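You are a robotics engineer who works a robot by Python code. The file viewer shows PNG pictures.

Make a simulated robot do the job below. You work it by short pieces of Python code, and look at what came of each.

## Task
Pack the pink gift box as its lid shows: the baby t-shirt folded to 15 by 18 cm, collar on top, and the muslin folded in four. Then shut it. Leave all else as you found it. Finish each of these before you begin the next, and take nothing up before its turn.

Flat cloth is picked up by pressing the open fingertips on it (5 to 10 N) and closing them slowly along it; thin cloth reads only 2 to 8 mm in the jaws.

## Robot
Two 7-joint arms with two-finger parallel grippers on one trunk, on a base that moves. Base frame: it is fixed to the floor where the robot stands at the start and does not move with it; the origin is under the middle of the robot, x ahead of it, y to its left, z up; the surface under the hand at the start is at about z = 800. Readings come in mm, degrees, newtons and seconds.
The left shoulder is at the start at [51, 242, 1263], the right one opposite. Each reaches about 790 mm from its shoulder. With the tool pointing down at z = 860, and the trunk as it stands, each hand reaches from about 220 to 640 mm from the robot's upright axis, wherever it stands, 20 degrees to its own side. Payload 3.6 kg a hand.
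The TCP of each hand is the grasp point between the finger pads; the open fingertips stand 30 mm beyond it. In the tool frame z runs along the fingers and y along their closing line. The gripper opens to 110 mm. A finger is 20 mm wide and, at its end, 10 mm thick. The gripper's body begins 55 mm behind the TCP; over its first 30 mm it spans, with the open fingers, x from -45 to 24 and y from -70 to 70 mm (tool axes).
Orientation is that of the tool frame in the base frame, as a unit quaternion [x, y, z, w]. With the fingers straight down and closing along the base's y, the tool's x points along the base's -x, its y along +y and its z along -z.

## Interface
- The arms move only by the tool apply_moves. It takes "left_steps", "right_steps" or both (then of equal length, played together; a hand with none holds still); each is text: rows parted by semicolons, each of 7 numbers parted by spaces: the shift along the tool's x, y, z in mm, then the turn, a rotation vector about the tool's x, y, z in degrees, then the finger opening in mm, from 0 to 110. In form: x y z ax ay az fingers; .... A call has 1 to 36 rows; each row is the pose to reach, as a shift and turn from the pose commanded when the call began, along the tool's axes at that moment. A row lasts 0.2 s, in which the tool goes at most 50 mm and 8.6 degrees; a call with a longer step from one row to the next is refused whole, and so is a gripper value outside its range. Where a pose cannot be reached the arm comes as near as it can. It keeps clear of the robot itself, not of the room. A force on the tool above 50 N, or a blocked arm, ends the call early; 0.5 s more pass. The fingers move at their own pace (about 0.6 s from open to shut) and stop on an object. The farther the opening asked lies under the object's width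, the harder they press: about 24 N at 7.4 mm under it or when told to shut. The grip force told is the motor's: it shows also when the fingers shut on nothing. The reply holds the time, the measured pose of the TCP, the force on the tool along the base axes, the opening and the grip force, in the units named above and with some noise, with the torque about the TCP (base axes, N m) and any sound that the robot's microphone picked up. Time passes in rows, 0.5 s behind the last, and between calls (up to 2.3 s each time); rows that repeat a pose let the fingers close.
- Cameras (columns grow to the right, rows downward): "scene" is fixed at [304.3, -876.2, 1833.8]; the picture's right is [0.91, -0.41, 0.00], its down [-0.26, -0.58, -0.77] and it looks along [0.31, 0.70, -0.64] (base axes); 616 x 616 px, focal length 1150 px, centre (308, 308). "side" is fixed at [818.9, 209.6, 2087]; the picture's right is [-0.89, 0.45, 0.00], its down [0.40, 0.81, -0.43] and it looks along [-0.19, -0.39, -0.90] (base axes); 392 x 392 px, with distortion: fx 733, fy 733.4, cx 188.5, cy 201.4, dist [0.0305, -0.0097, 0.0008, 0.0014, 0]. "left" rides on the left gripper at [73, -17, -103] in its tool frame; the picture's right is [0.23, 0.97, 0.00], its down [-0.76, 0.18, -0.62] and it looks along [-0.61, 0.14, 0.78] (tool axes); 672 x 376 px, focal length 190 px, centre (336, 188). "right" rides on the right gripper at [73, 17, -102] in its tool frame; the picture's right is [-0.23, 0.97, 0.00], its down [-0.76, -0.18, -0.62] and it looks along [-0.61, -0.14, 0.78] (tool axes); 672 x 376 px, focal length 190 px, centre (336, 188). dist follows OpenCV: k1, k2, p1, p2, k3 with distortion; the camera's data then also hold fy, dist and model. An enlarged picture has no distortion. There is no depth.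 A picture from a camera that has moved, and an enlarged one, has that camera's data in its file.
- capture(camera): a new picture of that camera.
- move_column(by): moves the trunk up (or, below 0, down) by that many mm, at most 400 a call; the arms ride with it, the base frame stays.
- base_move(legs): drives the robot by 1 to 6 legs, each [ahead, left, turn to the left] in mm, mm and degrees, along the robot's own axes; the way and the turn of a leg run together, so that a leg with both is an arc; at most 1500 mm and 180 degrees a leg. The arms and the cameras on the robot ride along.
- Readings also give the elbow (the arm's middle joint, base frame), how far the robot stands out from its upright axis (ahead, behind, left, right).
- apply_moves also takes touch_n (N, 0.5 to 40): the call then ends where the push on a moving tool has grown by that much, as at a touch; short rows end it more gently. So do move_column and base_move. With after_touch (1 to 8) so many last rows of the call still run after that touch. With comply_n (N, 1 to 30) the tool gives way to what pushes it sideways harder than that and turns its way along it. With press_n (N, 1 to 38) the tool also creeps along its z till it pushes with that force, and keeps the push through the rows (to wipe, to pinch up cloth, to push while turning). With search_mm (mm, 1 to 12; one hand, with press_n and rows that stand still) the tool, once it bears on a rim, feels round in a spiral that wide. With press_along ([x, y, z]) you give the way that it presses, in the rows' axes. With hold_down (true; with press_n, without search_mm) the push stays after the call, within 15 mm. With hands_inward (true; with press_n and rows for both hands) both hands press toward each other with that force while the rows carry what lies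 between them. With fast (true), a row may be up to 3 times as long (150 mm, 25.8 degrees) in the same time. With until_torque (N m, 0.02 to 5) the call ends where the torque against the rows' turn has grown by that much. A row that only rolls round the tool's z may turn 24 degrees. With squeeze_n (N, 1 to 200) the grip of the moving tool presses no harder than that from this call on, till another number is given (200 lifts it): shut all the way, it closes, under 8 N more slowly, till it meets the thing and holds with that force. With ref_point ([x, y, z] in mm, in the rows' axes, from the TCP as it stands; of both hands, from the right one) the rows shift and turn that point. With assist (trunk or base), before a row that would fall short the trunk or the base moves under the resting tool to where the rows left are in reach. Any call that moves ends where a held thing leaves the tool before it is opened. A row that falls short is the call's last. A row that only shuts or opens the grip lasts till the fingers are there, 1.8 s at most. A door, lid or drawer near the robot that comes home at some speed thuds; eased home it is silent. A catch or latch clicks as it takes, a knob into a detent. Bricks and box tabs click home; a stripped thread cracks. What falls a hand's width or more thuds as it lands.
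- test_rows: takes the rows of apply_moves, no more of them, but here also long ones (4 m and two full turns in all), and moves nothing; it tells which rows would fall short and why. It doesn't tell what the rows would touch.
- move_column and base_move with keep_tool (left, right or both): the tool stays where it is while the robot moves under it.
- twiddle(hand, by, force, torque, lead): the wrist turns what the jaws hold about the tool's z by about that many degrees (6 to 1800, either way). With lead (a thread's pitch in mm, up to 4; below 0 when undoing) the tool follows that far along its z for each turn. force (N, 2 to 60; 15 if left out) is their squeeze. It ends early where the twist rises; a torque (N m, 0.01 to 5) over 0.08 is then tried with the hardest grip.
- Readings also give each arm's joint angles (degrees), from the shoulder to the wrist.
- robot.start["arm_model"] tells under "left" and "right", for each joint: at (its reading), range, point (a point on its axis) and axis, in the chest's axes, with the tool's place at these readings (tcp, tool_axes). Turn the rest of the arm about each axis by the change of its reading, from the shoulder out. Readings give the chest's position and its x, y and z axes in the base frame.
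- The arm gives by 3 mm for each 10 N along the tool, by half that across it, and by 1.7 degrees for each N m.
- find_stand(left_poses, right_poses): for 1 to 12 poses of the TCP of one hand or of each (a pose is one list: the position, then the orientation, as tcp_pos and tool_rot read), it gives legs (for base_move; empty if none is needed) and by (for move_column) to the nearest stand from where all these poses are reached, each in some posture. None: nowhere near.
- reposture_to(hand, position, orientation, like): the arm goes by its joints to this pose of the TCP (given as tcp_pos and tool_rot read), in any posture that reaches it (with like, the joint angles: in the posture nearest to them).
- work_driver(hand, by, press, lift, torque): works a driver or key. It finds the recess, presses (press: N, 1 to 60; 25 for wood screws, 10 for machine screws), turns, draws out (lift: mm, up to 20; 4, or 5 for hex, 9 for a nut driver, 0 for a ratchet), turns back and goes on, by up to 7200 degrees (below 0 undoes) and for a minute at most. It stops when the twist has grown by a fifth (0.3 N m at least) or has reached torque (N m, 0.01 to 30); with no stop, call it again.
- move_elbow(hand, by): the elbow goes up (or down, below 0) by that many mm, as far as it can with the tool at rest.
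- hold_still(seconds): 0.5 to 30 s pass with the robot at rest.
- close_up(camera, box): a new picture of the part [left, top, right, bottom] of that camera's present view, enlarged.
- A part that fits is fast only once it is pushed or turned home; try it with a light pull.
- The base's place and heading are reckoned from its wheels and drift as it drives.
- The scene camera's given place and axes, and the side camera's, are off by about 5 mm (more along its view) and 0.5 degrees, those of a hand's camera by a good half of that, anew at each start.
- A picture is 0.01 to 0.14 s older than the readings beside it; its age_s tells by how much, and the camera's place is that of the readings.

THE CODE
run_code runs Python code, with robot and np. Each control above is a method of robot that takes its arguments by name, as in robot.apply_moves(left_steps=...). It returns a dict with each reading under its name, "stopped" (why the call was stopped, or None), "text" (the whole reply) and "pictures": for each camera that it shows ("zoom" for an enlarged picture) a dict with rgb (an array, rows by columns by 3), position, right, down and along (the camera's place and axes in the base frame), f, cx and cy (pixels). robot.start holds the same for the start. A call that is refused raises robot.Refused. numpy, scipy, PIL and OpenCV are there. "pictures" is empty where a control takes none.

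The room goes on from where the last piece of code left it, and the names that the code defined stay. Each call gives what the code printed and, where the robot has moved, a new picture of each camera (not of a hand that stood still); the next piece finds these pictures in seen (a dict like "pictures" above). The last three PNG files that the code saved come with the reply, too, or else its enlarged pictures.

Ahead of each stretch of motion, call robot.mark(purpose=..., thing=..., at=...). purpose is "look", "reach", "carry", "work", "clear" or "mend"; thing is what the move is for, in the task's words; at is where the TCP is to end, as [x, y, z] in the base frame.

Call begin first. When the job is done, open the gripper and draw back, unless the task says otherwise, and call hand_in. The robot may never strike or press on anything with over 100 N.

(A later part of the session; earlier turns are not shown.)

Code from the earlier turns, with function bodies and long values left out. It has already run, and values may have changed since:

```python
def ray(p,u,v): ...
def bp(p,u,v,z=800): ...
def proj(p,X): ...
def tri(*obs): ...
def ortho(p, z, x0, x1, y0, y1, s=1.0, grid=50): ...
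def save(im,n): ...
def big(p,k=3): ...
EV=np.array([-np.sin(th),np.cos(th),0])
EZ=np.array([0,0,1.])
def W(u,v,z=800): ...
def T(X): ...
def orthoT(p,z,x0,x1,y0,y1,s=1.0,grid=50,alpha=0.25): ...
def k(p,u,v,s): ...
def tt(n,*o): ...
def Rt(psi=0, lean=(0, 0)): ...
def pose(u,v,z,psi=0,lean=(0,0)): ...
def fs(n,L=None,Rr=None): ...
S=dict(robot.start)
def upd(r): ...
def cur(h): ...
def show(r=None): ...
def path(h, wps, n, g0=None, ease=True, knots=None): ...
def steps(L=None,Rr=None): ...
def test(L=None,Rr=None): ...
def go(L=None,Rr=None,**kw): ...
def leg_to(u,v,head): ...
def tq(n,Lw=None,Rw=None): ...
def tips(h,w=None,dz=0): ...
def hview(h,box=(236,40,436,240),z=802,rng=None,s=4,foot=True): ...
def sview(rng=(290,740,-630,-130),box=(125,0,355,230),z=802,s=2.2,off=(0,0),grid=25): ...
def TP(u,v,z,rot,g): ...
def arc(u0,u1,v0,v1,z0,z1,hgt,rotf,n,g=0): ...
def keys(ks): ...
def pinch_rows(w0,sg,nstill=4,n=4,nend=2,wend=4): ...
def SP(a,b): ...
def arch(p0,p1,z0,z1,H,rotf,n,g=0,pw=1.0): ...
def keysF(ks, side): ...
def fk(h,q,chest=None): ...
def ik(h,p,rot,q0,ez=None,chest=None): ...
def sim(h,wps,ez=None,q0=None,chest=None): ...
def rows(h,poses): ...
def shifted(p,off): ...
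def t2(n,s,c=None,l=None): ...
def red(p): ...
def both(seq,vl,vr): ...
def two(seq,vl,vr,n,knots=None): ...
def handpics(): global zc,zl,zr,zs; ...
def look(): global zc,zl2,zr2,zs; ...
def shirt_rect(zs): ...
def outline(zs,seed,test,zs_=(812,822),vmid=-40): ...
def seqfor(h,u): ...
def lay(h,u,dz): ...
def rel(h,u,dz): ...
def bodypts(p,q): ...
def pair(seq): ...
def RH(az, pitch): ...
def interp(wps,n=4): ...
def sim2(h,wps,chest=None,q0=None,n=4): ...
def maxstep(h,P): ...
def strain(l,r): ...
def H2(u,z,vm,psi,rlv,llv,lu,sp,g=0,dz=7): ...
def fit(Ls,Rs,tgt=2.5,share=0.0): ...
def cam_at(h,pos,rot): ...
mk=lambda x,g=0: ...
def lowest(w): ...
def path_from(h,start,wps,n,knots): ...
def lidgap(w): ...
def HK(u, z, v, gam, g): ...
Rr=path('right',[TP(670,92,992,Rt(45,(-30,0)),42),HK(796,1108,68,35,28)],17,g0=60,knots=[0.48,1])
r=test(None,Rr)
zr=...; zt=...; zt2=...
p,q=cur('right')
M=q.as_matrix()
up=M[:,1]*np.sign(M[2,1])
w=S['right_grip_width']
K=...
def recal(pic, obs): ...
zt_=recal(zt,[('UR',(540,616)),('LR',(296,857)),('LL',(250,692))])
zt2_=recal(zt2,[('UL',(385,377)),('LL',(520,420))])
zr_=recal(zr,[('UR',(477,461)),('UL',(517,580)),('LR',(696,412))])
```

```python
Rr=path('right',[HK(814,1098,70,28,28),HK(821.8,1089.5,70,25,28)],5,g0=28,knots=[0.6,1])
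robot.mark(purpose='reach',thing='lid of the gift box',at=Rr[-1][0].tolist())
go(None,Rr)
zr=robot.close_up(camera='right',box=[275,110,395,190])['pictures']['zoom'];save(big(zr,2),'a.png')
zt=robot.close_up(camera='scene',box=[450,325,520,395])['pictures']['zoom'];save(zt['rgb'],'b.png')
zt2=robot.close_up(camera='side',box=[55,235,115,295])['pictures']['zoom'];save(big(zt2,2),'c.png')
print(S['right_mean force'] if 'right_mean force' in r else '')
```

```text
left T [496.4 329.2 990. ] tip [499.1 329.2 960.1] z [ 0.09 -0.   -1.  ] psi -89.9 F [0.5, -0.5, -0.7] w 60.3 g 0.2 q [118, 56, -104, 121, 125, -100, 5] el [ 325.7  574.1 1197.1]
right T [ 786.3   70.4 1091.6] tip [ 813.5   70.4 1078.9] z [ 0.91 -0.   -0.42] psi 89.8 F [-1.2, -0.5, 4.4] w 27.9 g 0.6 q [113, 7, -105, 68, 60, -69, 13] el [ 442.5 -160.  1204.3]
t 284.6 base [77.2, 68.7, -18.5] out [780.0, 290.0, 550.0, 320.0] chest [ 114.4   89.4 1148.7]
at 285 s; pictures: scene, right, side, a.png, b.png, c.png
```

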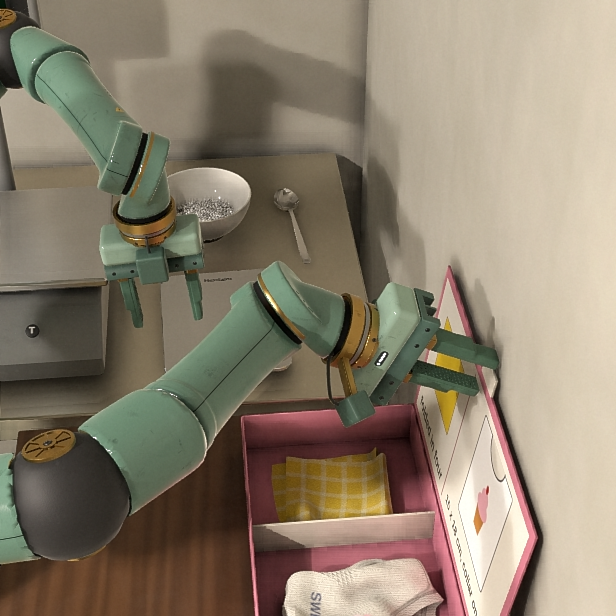

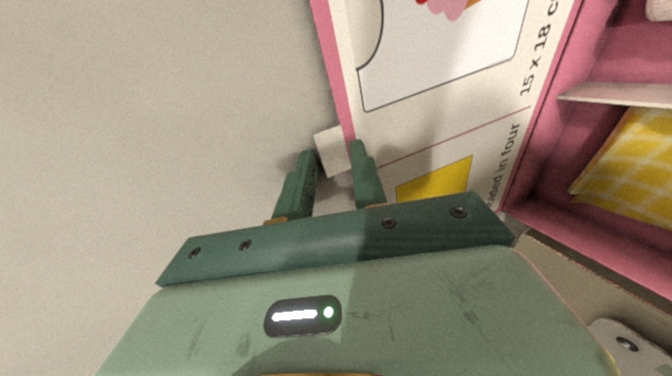

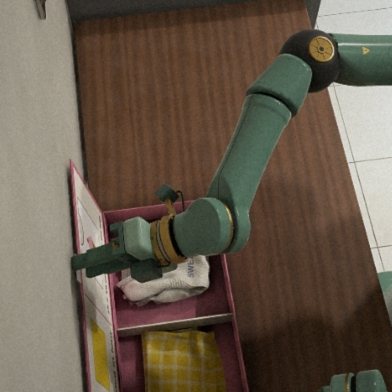

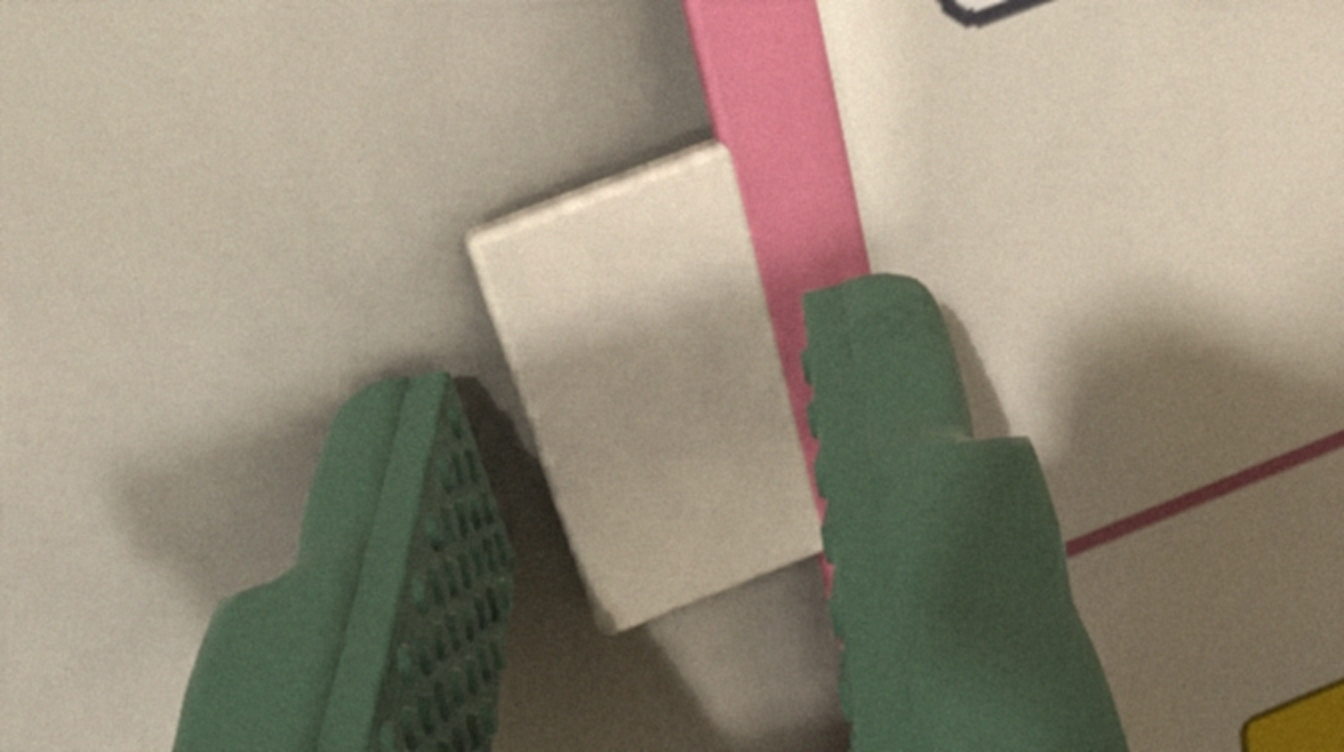

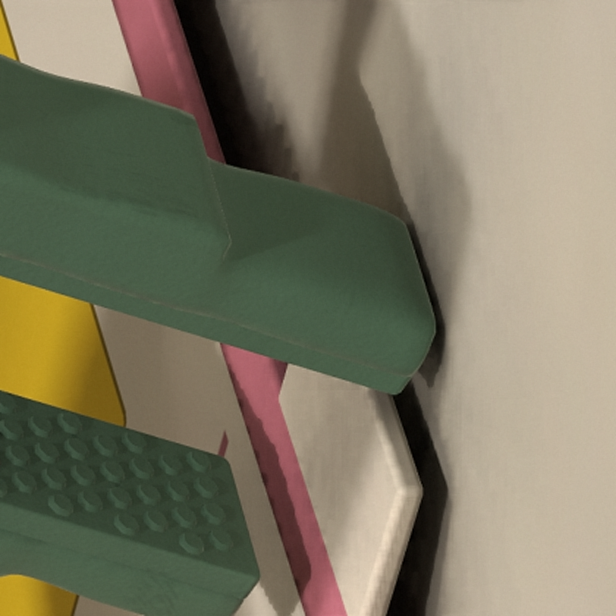

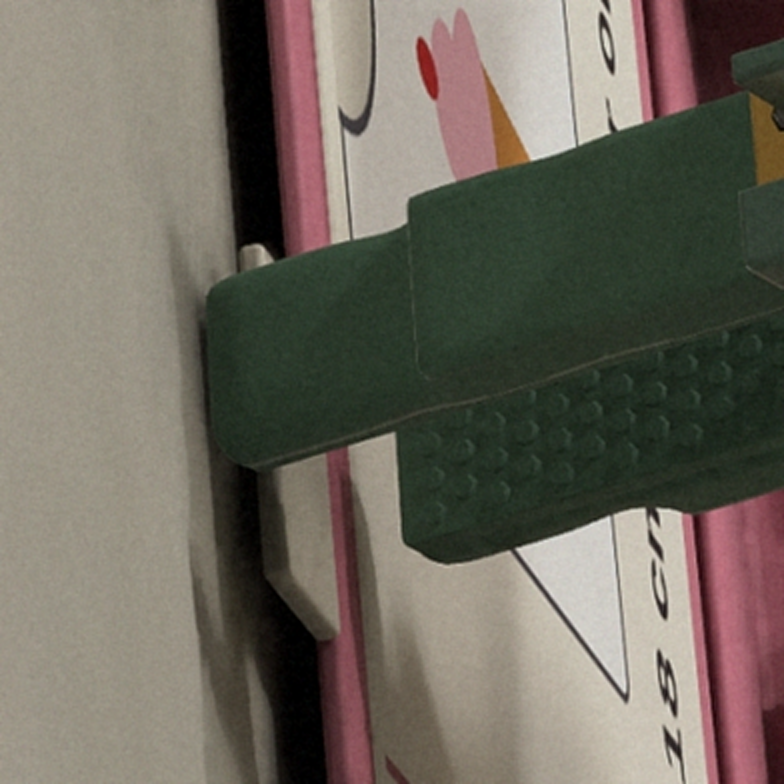

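```python
Rr=path('right',[HK(817,1091,70,22,40),HK(820.4,1089,70,14,60)],4,g0=28,knots=[0.35,1])
robot.mark(purpose='mend',thing='lid of the gift box',at=Rr[-1][0].tolist())
go(None,Rr)
p,q=cur('right');M=q.as_matrix();up=M[:,1]*np.sign(M[2,1]);print('pad tip',T(p+30*M[:,2]+up*S['right_grip_width']/2))
zr=robot.close_up(camera='right',box=[255,115,385,195])['pictures']['zoom'];save(big(zr,2),'a.png')
zt=robot.close_up(camera='scene',box=[450,325,520,395])['pictures']['zoom'];save(zt['rgb'],'b.png')
zt2=robot.close_up(camera='side',box=[55,235,115,295])['pictures']['zoom'];save(big(zt2,2),'c.png')
```

```text
left T [496.7 329.3 989.8] tip [499.3 329.2 959.9] z [ 0.09 -0.   -1.  ] psi -89.9 F [0.3, -0.3, -0.3] w 60.3 g 0.1 q [118, 56, -104, 121, 125, -100, 5] el [ 325.7  574.1 1197.1]
right T [ 784.7   70.1 1066.9] tip [ 813.8   70.2 1059.7] z [ 0.97  0.   -0.24] psi 90.2 F [0.2, 0.0, 3.4] w 60.0 g 0.6 q [109, 8, -110, 73, 41, -70, 30] el [ 445.7 -166.1 1182. ]
t 285.7 base [77.3, 68.7, -18.5] out [780.0, 290.0, 550.0, 330.0] chest [ 114.8   89.5 1148.5]
pad tip [ 821.    70.1 1088.8]
at 286 s; pictures: scene, right, side, a.png, b.png, c.png
```

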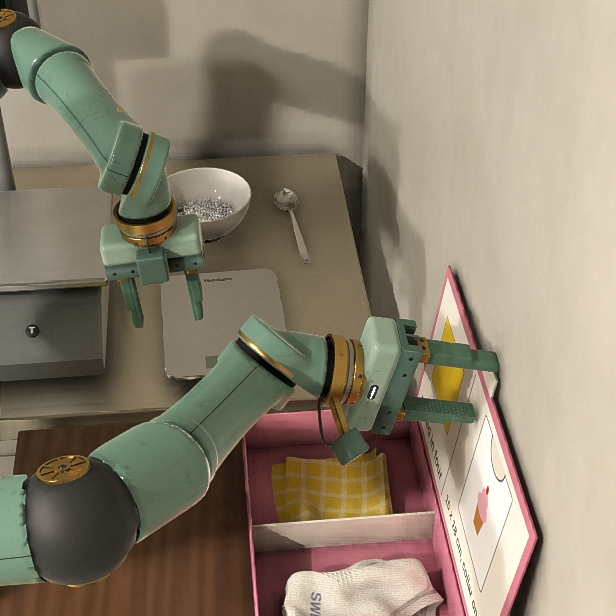

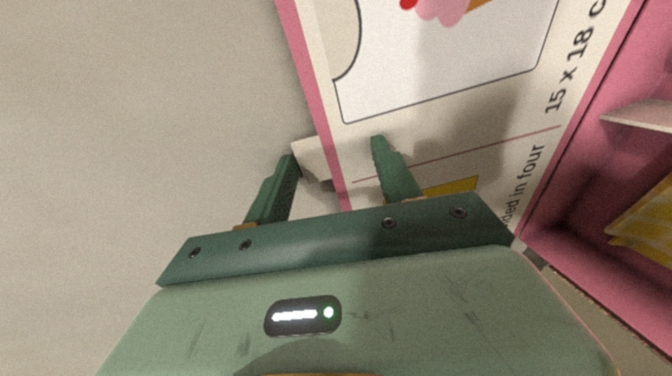

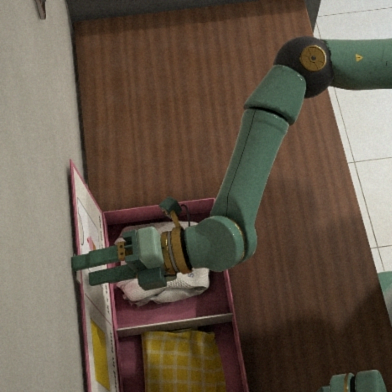

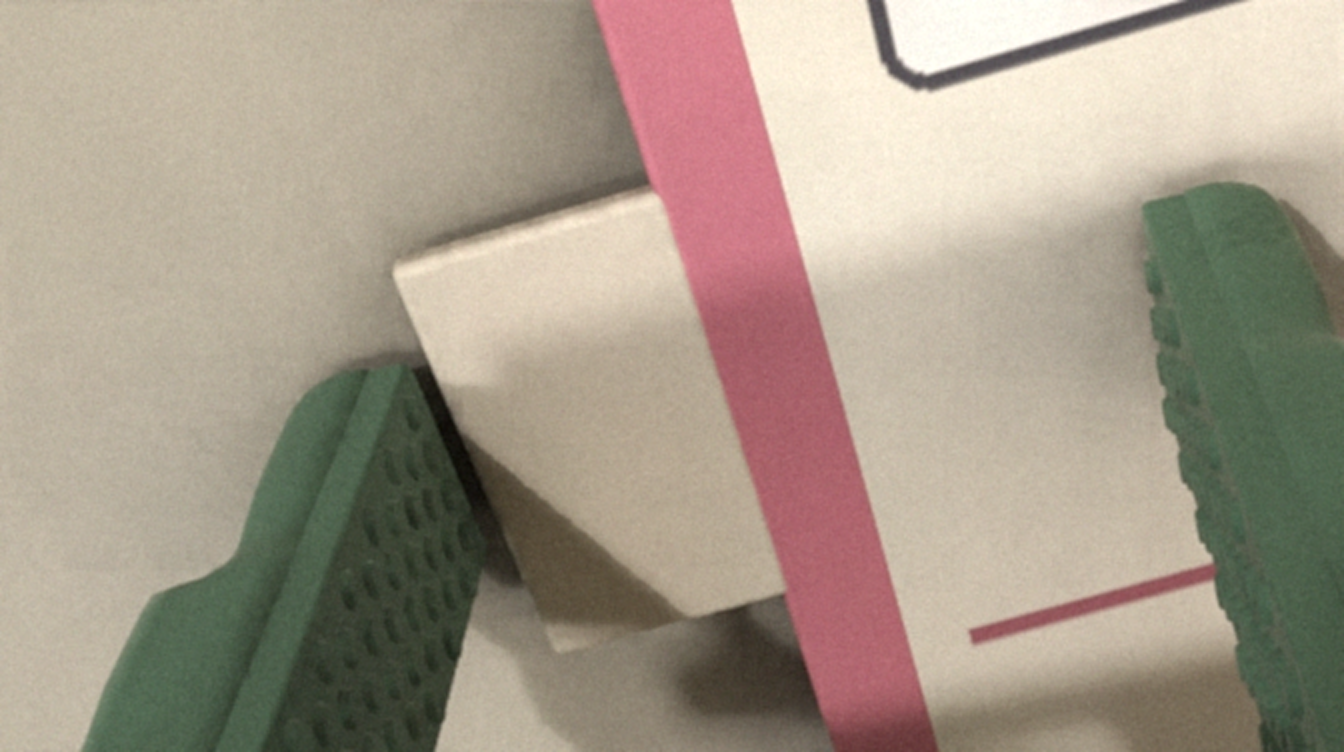

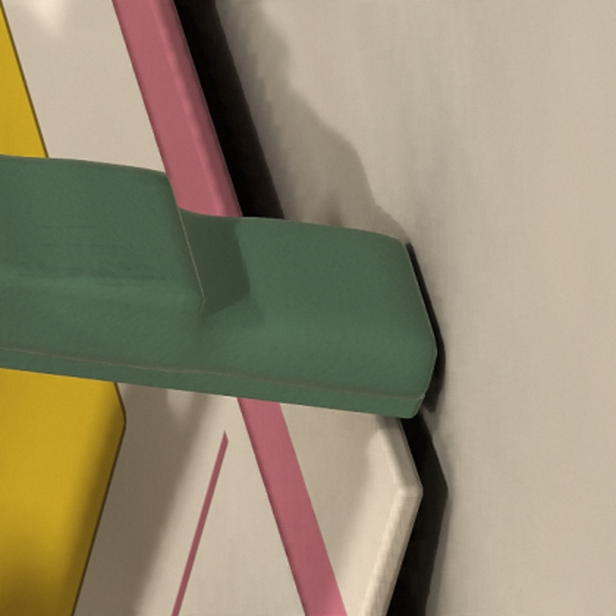

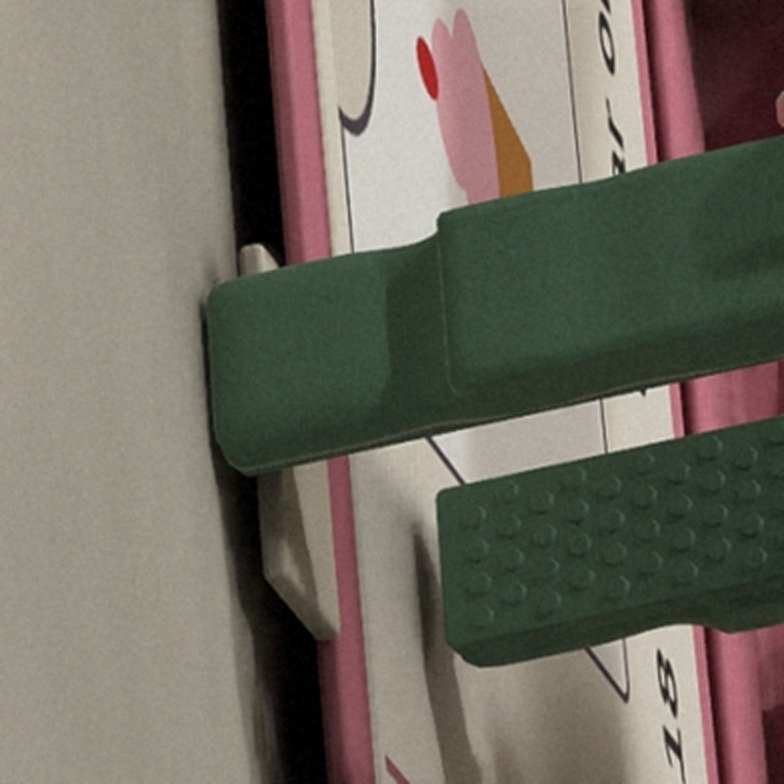

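```python
p,q=cur('right')
Rr=[HK(u,1088.8,70,g,60) for u,g in ((820.5,14),(820.4,14),(820.4,14),(818,14.5),(812,16),(804,18),(796,20),(788,22),(782,23.5),(779,24))]
dn=q.inv().apply(-EZ)
robot.mark(purpose='work',thing='lid of the gift box',at=Rr[-1][0].tolist())
r=go(None,Rr,press_n=5.5,press_along=[round(float(x),3) for x in dn])
p,q=cur('right');M=q.as_matrix();up=M[:,1]*np.sign(M[2,1]);print('pad tip',T(p+30*M[:,2]+up*S['right_grip_width']/2));print(r['text'][:300])
zr=robot.close_up(camera='right',box=[255,105,405,205])['pictures']['zoom'];save(big(zr,2),'a.png')
zt=robot.close_up(camera='scene',box=[400,315,520,435])['pictures']['zoom'];save(zt['rgb'],'b.png')
zt2=robot.close_up(camera='side',box=[60,220,150,310])['pictures']['zoom'];save(big(zt2,2),'c.png')
```

```text
left T [496.9 329.3 989.6] tip [499.6 329.2 959.7] z [ 0.09 -0.   -1.  ] psi -89.9 F [0.4, -0.3, -0.4] w 60.3 g 0.0 q [118, 56, -104, 121, 125, -100, 5] el [ 325.7  574.1 1197.1]
right T [ 740.2   69.1 1073.6] tip [ 767.7   68.9 1061.4] z [ 0.91 -0.01 -0.41] psi 89.7 F [2.4, -1.3, 5.0] w 60.6 g 1.5 q [113, 11, -106, 84, 57, -79, 26] el [ 440.5 -184.6 1204.1]
t 288.1 base [77.3, 68.7, -18.5] out [740.0, 290.0, 550.0, 340.0] chest [ 115.1   89.2 1148.2]
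pad tip [ 780.    68.9 1089.1]
time_s: 288.1
left_tcp_pos: [575.7, 154.6, 989.6]
left_tool_rot: [0.81, 0.584, 0.025, 0.037]
left_force: [0.4, -0.3, -0.4]
left_ft_torque: [0.04, 0.04, 0.0]
left_grip_width: 60.3
left_gripper_force: 0.0
left_joint angles: [117.9, 55.8, -103.8, 120.9, 124.8, -100.2, 4.9]
left_elbow: [491.0, 441.1, 11
at 288 s; pictures: scene, right, side, a.png, b.png, c.png
```

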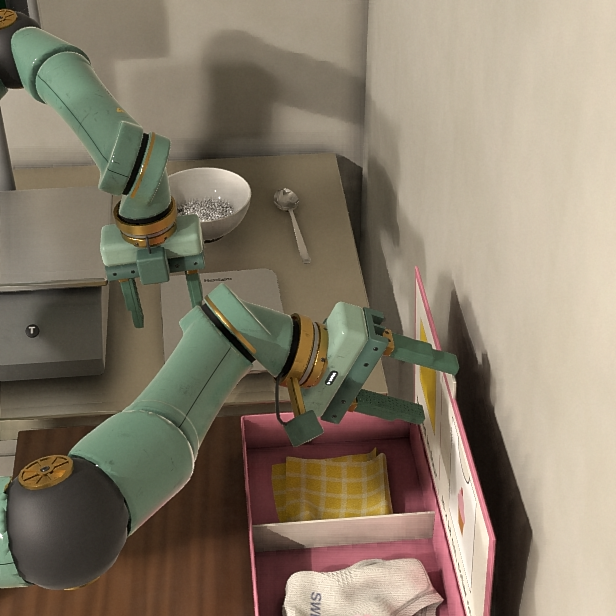

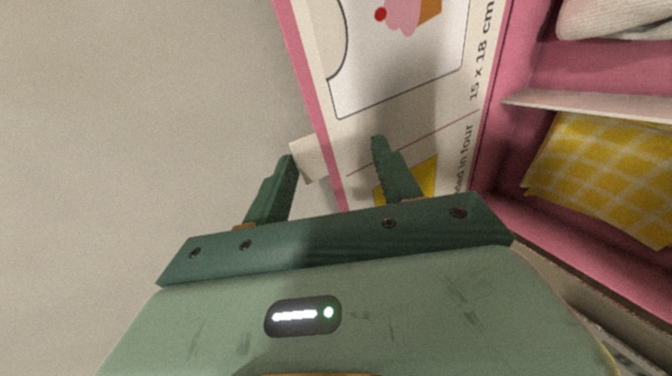

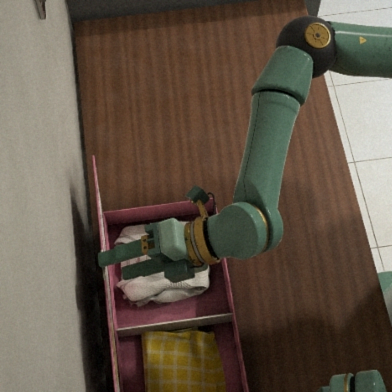

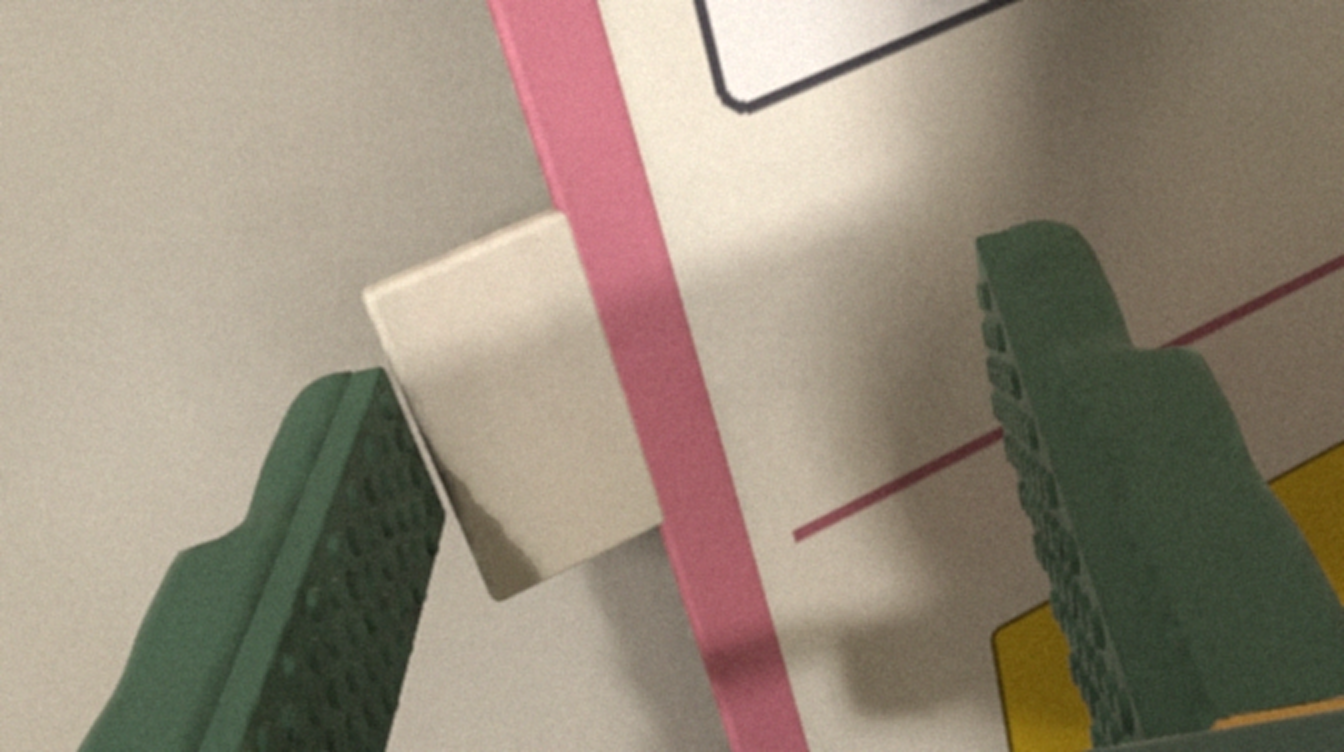

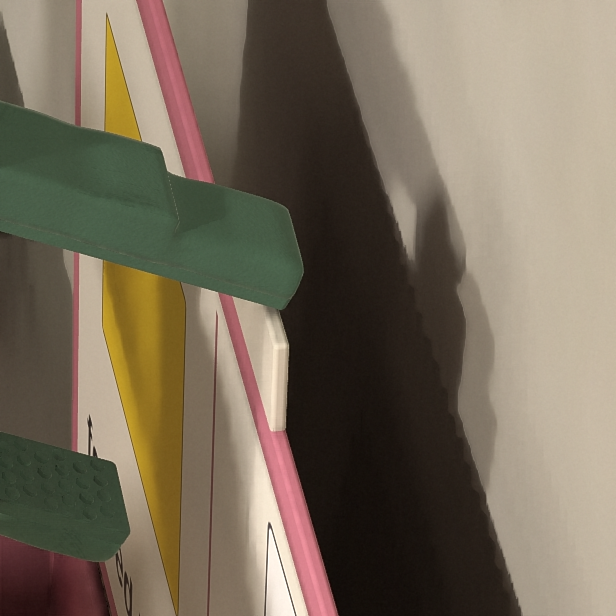

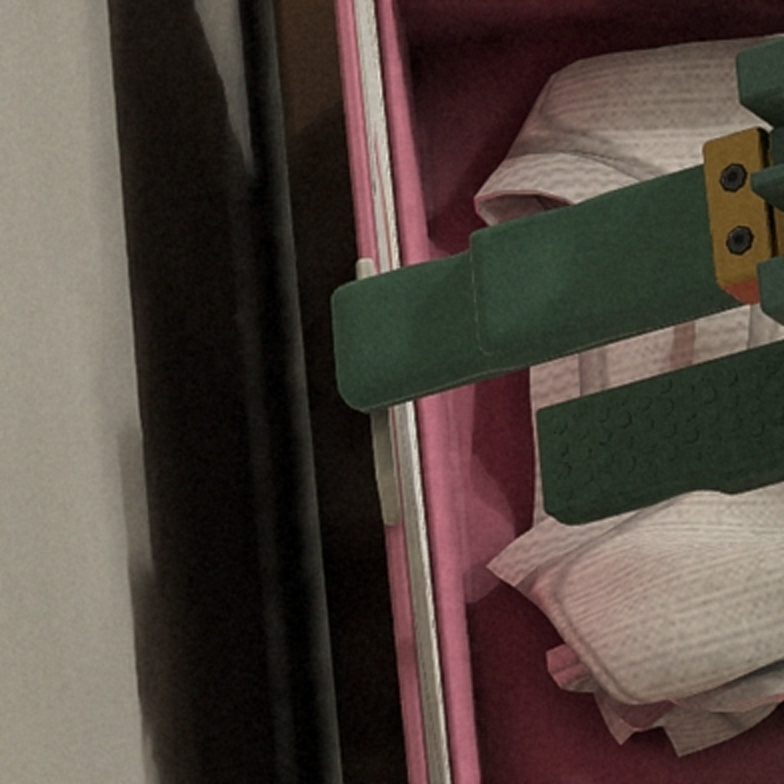

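```python
HH=np.array([785.2,854.4]);RL=234.7
def LID(th,gam,d=14,g=28):
    P=HH+RL*np.array([-np.sin(np.radians(th)),np.cos(np.radians(th))])
    q=Rt(90,(-(90-gam),0));return (W(P[0],70,P[1])-(30-d)*q.as_matrix()[:,2],q,g)
Rr=[HK(783,1091.5,70,29,56),HK(788,1091.5,70,36,48),HK(791,1088,70,43,40),HK(792,1081,70,50,33),LID(5,55)]
n=22
t=np.arange(1,n+1)/n;s=np.interp(t,[0,.1,.65,.8,.9,1],[0,.08,.80,.93,.98,1])
for x in s:
    th=5+84*x;Rr.append(LID(th,np.interp(th,[0,45,89],[55,52,35])))
print(maxstep('right',Rr),[T(w[0]+30*w[1].as_matrix()[:,2]).round().tolist() for w in Rr[3:7]],T(Rr[-1][0]))
r=test(None,Rr)
if 'every row' in r['text']:
    robot.mark(purpose='work',thing='lid of the gift box',at=Rr[-1][0].tolist())
    r=go(None,Rr);print([l for l in r['text'].split('\n') if 'sound' in l.lower() or 'heard' in l.lower() or 'click' in l.lower() or 'thud' in l.lower()])
    zr=robot.close_up(camera='right',box=[196,40,476,220])['pictures']['zoom'];save(big(zr,2),'a.png')
    zt=robot.close_up(camera='scene',box=[200,376,480,616])['pictures']['zoom'];save(zt['rgb'],'b.png')
    zt2=robot.close_up(camera='side',box=[90,190,292,392])['pictures']['zoom'];save(big(zt2,2),'c.png')
```

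```text
[21.  7.] [[779.0, 70.0, 1070.0], [773.0, 70.0, 1077.0], [760.0, 70.0, 1075.0], [748.0, 70.0, 1073.0]] [537.4  70.  867.7]
TEST: every row is in reach
left T [497.1 329.3 989.5] tip [499.8 329.2 959.6] z [ 0.09 -0.   -1.  ] psi -89.9 F [0.3, -0.4, -0.2] w 60.3 g 0.1 q [118, 56, -104, 121, 125, -100, 5] el [ 325.6  574.  1198. ]
right T [536.7  69.8 866.9] tip [561.1  69.8 849.5] z [ 0.82 -0.   -0.58] psi 90.2 F [2.3, -0.5, 1.4] w 28.2 g 0.0 q [102, 6, -126, 115, 60, -106, 72] el [ 447.3 -161.4 1139.1]
t 293.8 base [77.3, 68.7, -18.5] out [530.0, 290.0, 550.0, 330.0] chest [ 115.3   89.6 1148.9]
['heard: thud']
at 294 s; pictures: scene, right, side, a.png, b.png, c.png
```

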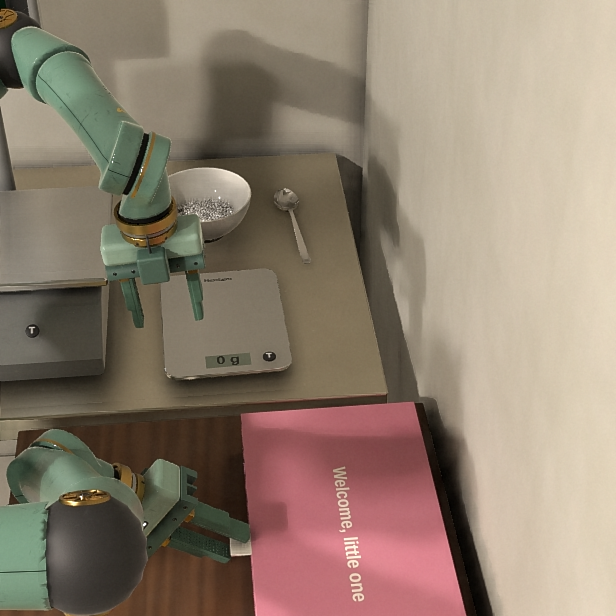

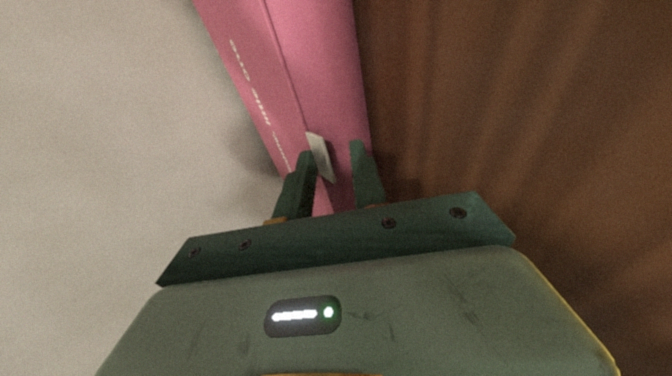

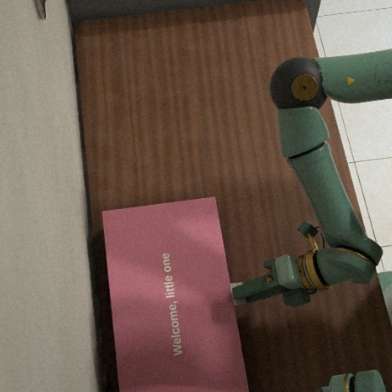

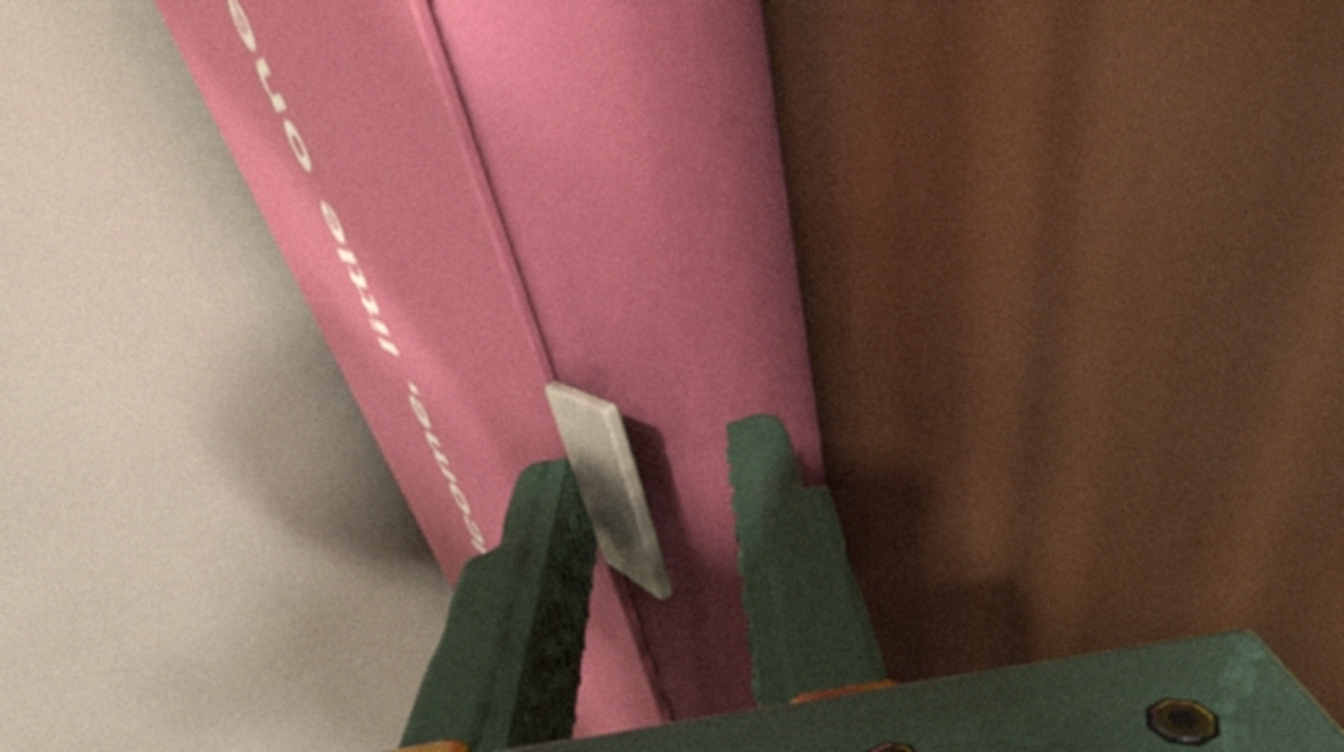

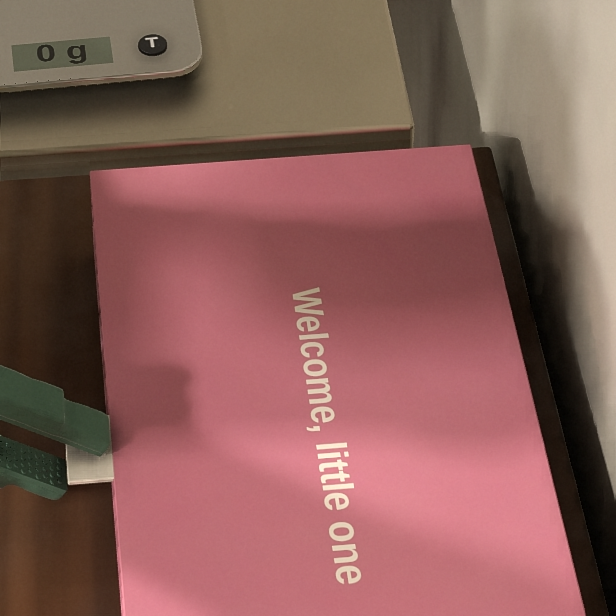

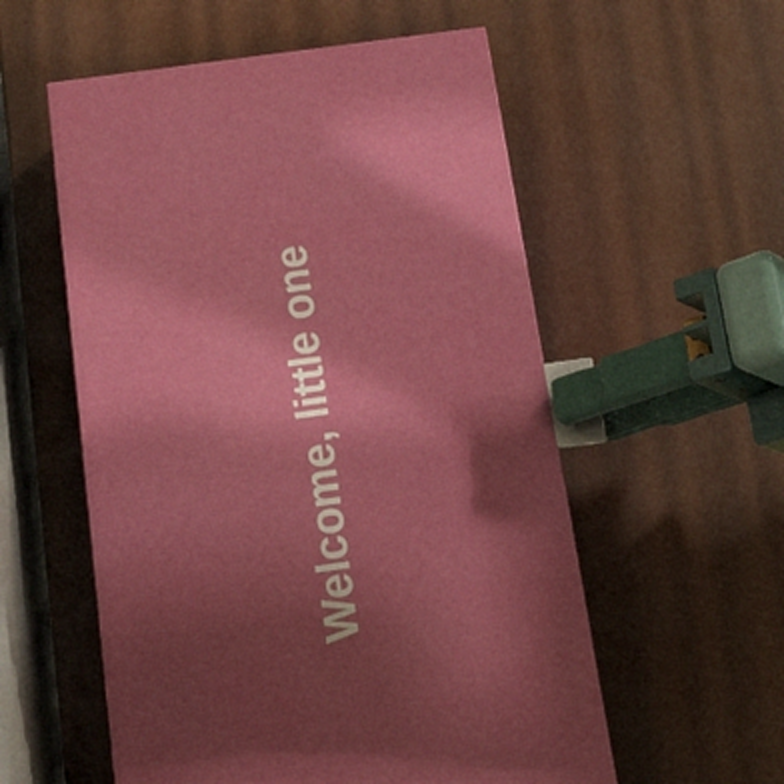

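```python
z1=robot.close_up(camera='right',box=[240,0,390,90])['pictures']['zoom']
z2=robot.close_up(camera='right',box=[275,110,385,185])['pictures']['zoom']
save(np.vstack([big(z1,2),big(z2,2)]),'a.png')
z3=robot.close_up(camera='left',box=[320,120,520,235])['pictures']['zoom'];save(big(z3,2),'b.png')
z4=robot.close_up(camera='scene',box=[210,500,290,580])['pictures']['zoom'];save(z4['rgb'],'c.png')
print(r['text'][-400:])
```

```text
15.0, 59.9, -105.9, 72.1]
right_elbow: [373.0, -295.0, 1139.1]
right joints allow a turn about the tool's z of: [200.0, -260.0]
trunk travel left (down, up): [-263.0, 501.0]
robot x, y, heading: [77.3, 68.7, -18.5]
stands out: [530.0, 290.0, 550.0, 330.0]
chest position: [137.8, 48.4, 1148.9]
chest axes: [[0.9326, -0.3104, -0.1839], [0.3158, 0.9488, -0.0002], [0.1746, -0.0579, 0.9829]]
heard: thud
at 294 s; pictures: a.png, b.png, c.png
```

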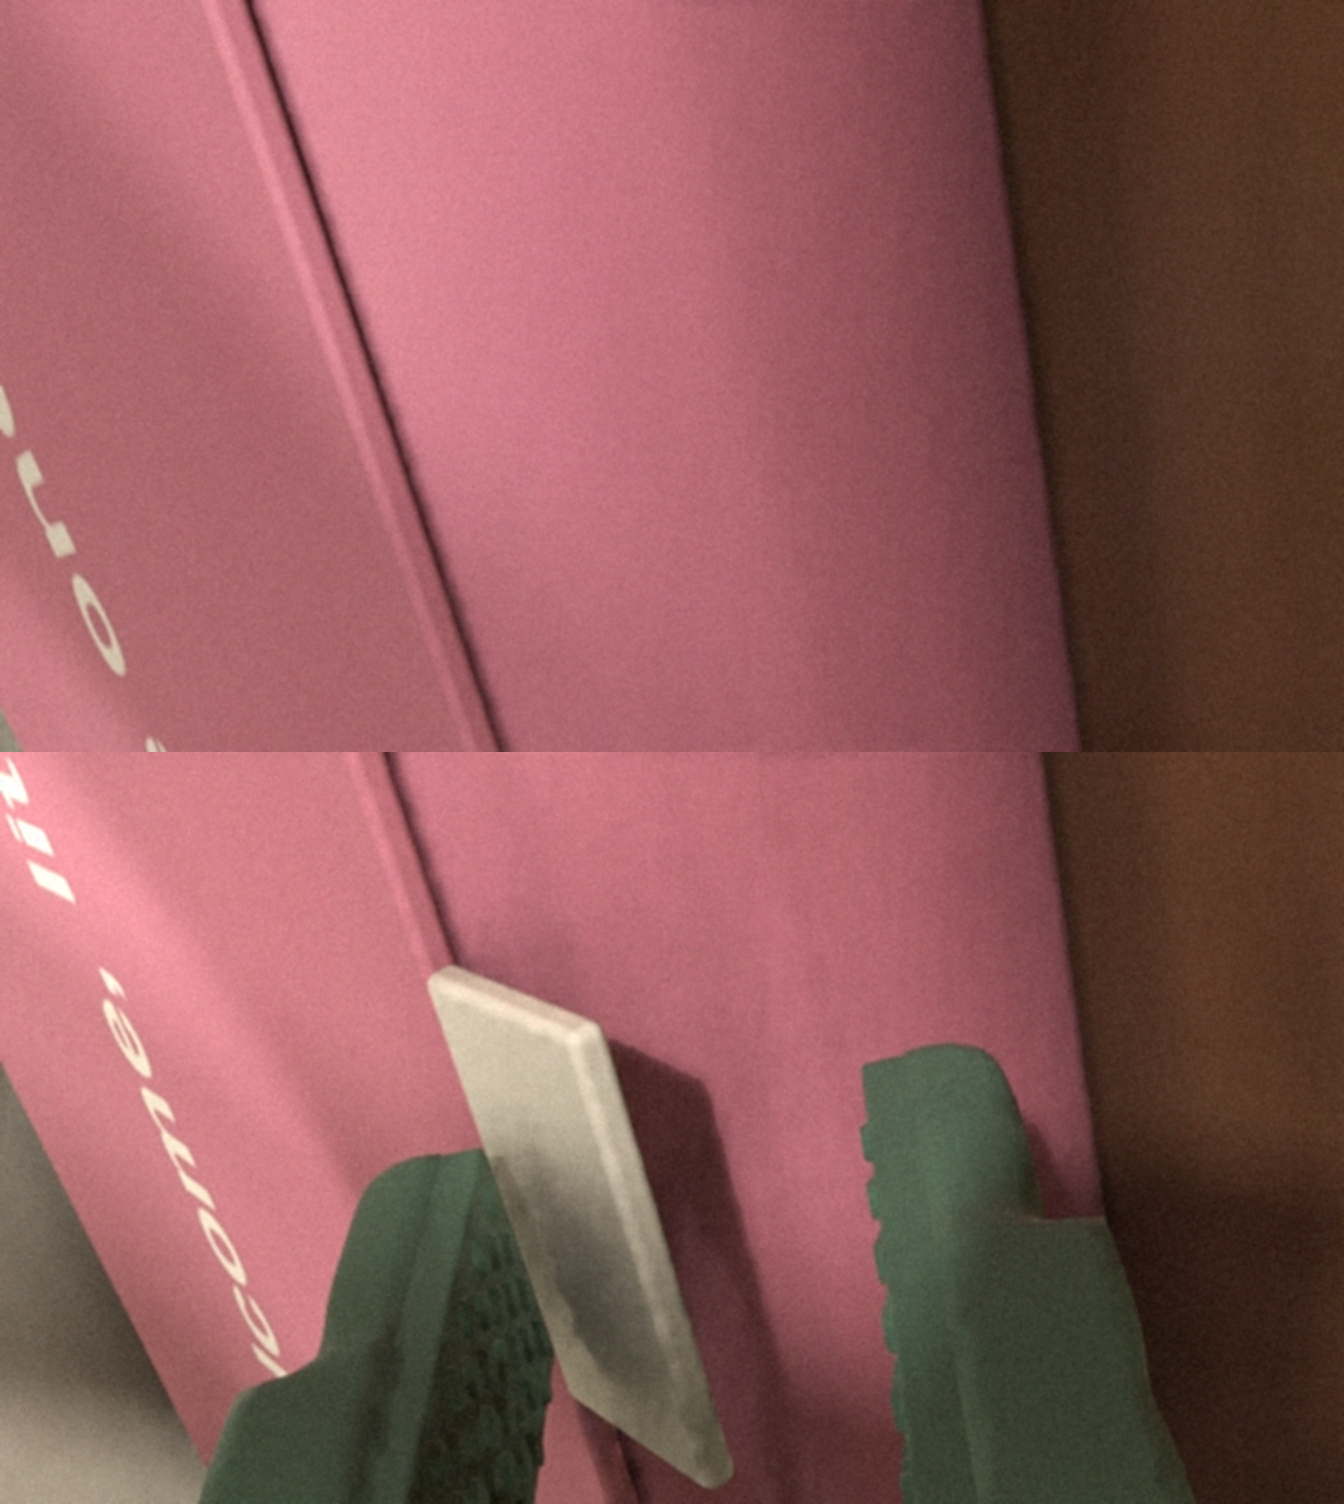

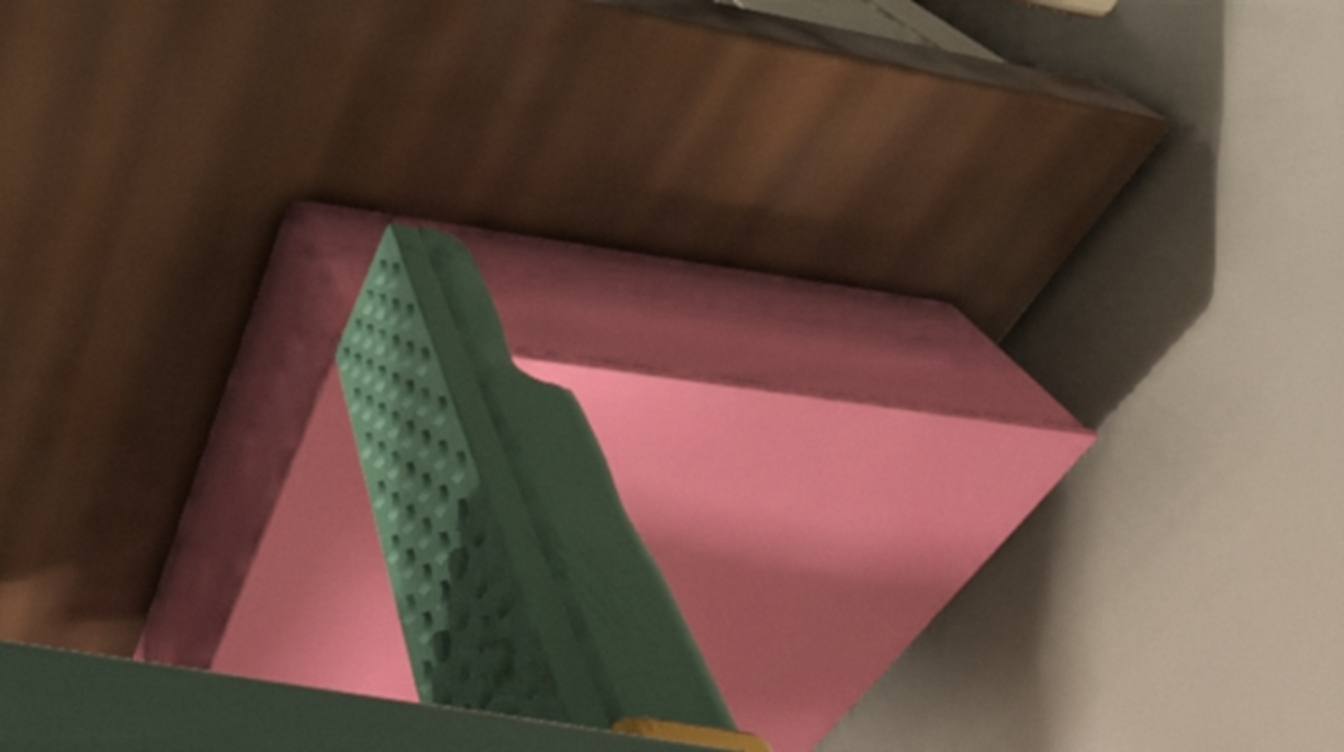

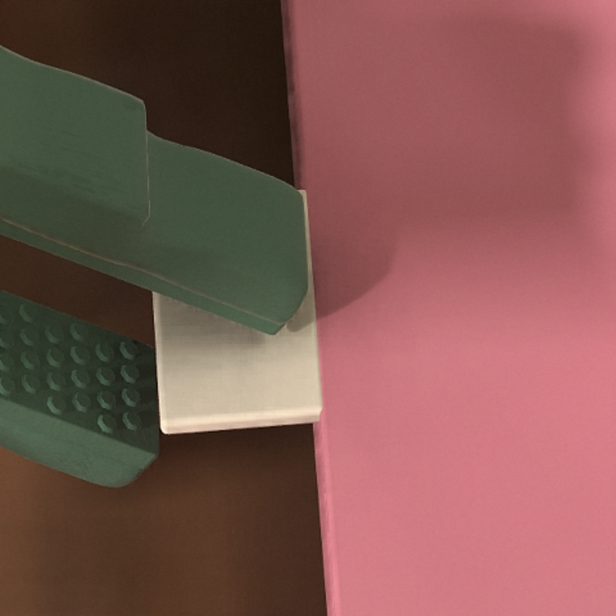

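```python
q0=cur('right')[1]
Rr=path('right',[TP(532,70,866,Rt(90,(-55,0)),42),TP(500,30,915,Rt(90,(-42,0)),62),TP(475,-30,965,Rt(90,(-28,0)),75)],9,g0=28)
print(maxstep('right',Rr));r=test(None,Rr)
if 'every row' in r['text']:
    robot.mark(purpose='clear',thing='gift box',at=Rr[-1][0].tolist())
    r=go(None,Rr);print([l for l in r['text'].split('\n') if 'heard' in l])
```

```text
[28.9  4.8]
TEST: every row is in reach
left T [497.2 329.4 989.5] tip [499.9 329.3 959.6] z [ 0.09 -0.   -1.  ] psi -89.9 F [0.4, -0.4, -0.5] w 60.3 g 0.1 q [118, 56, -104, 121, 125, -100, 5] el [ 325.6  574.  1198. ]
right T [460.8 -30.7 991.1] tip [475.1 -30.4 964.7] z [ 0.47  0.01 -0.88] psi 90.3 F [1.4, -0.1, 0.6] w 76.2 g 0.1 q [122, 36, -108, 139, 98, -95, 45] el [ 389.6 -310.5 1237. ]
t 296.2 base [77.3, 68.7, -18.5] out [500.0, 290.0, 550.0, 470.0] chest [ 115.4   89.6 1148.8]
[]
at 296 s; pictures: scene, right, side
```

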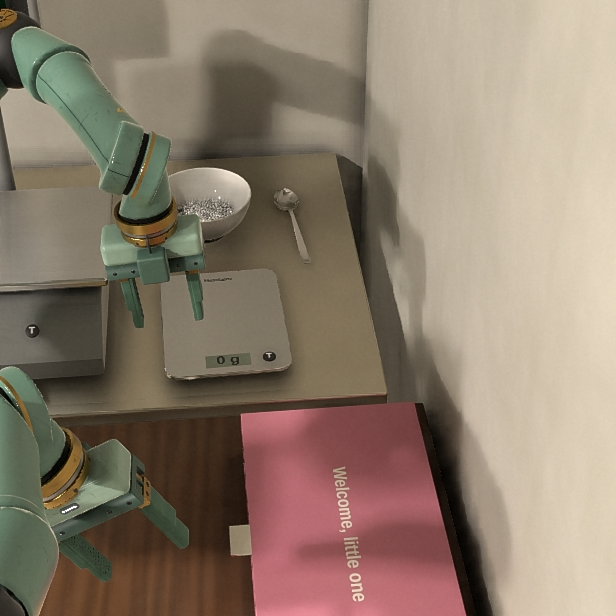

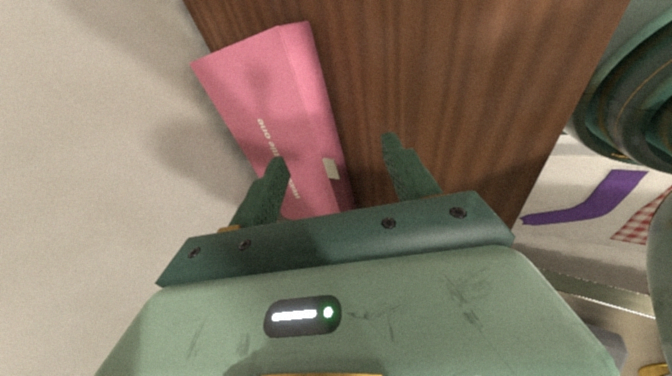

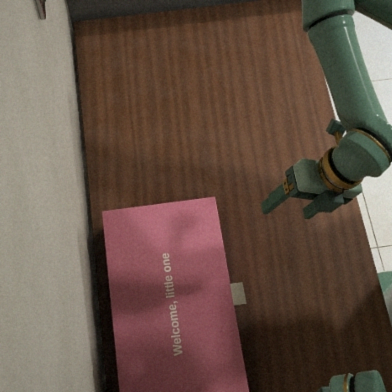

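Request:
hand_in()

```text
Handed in.
```

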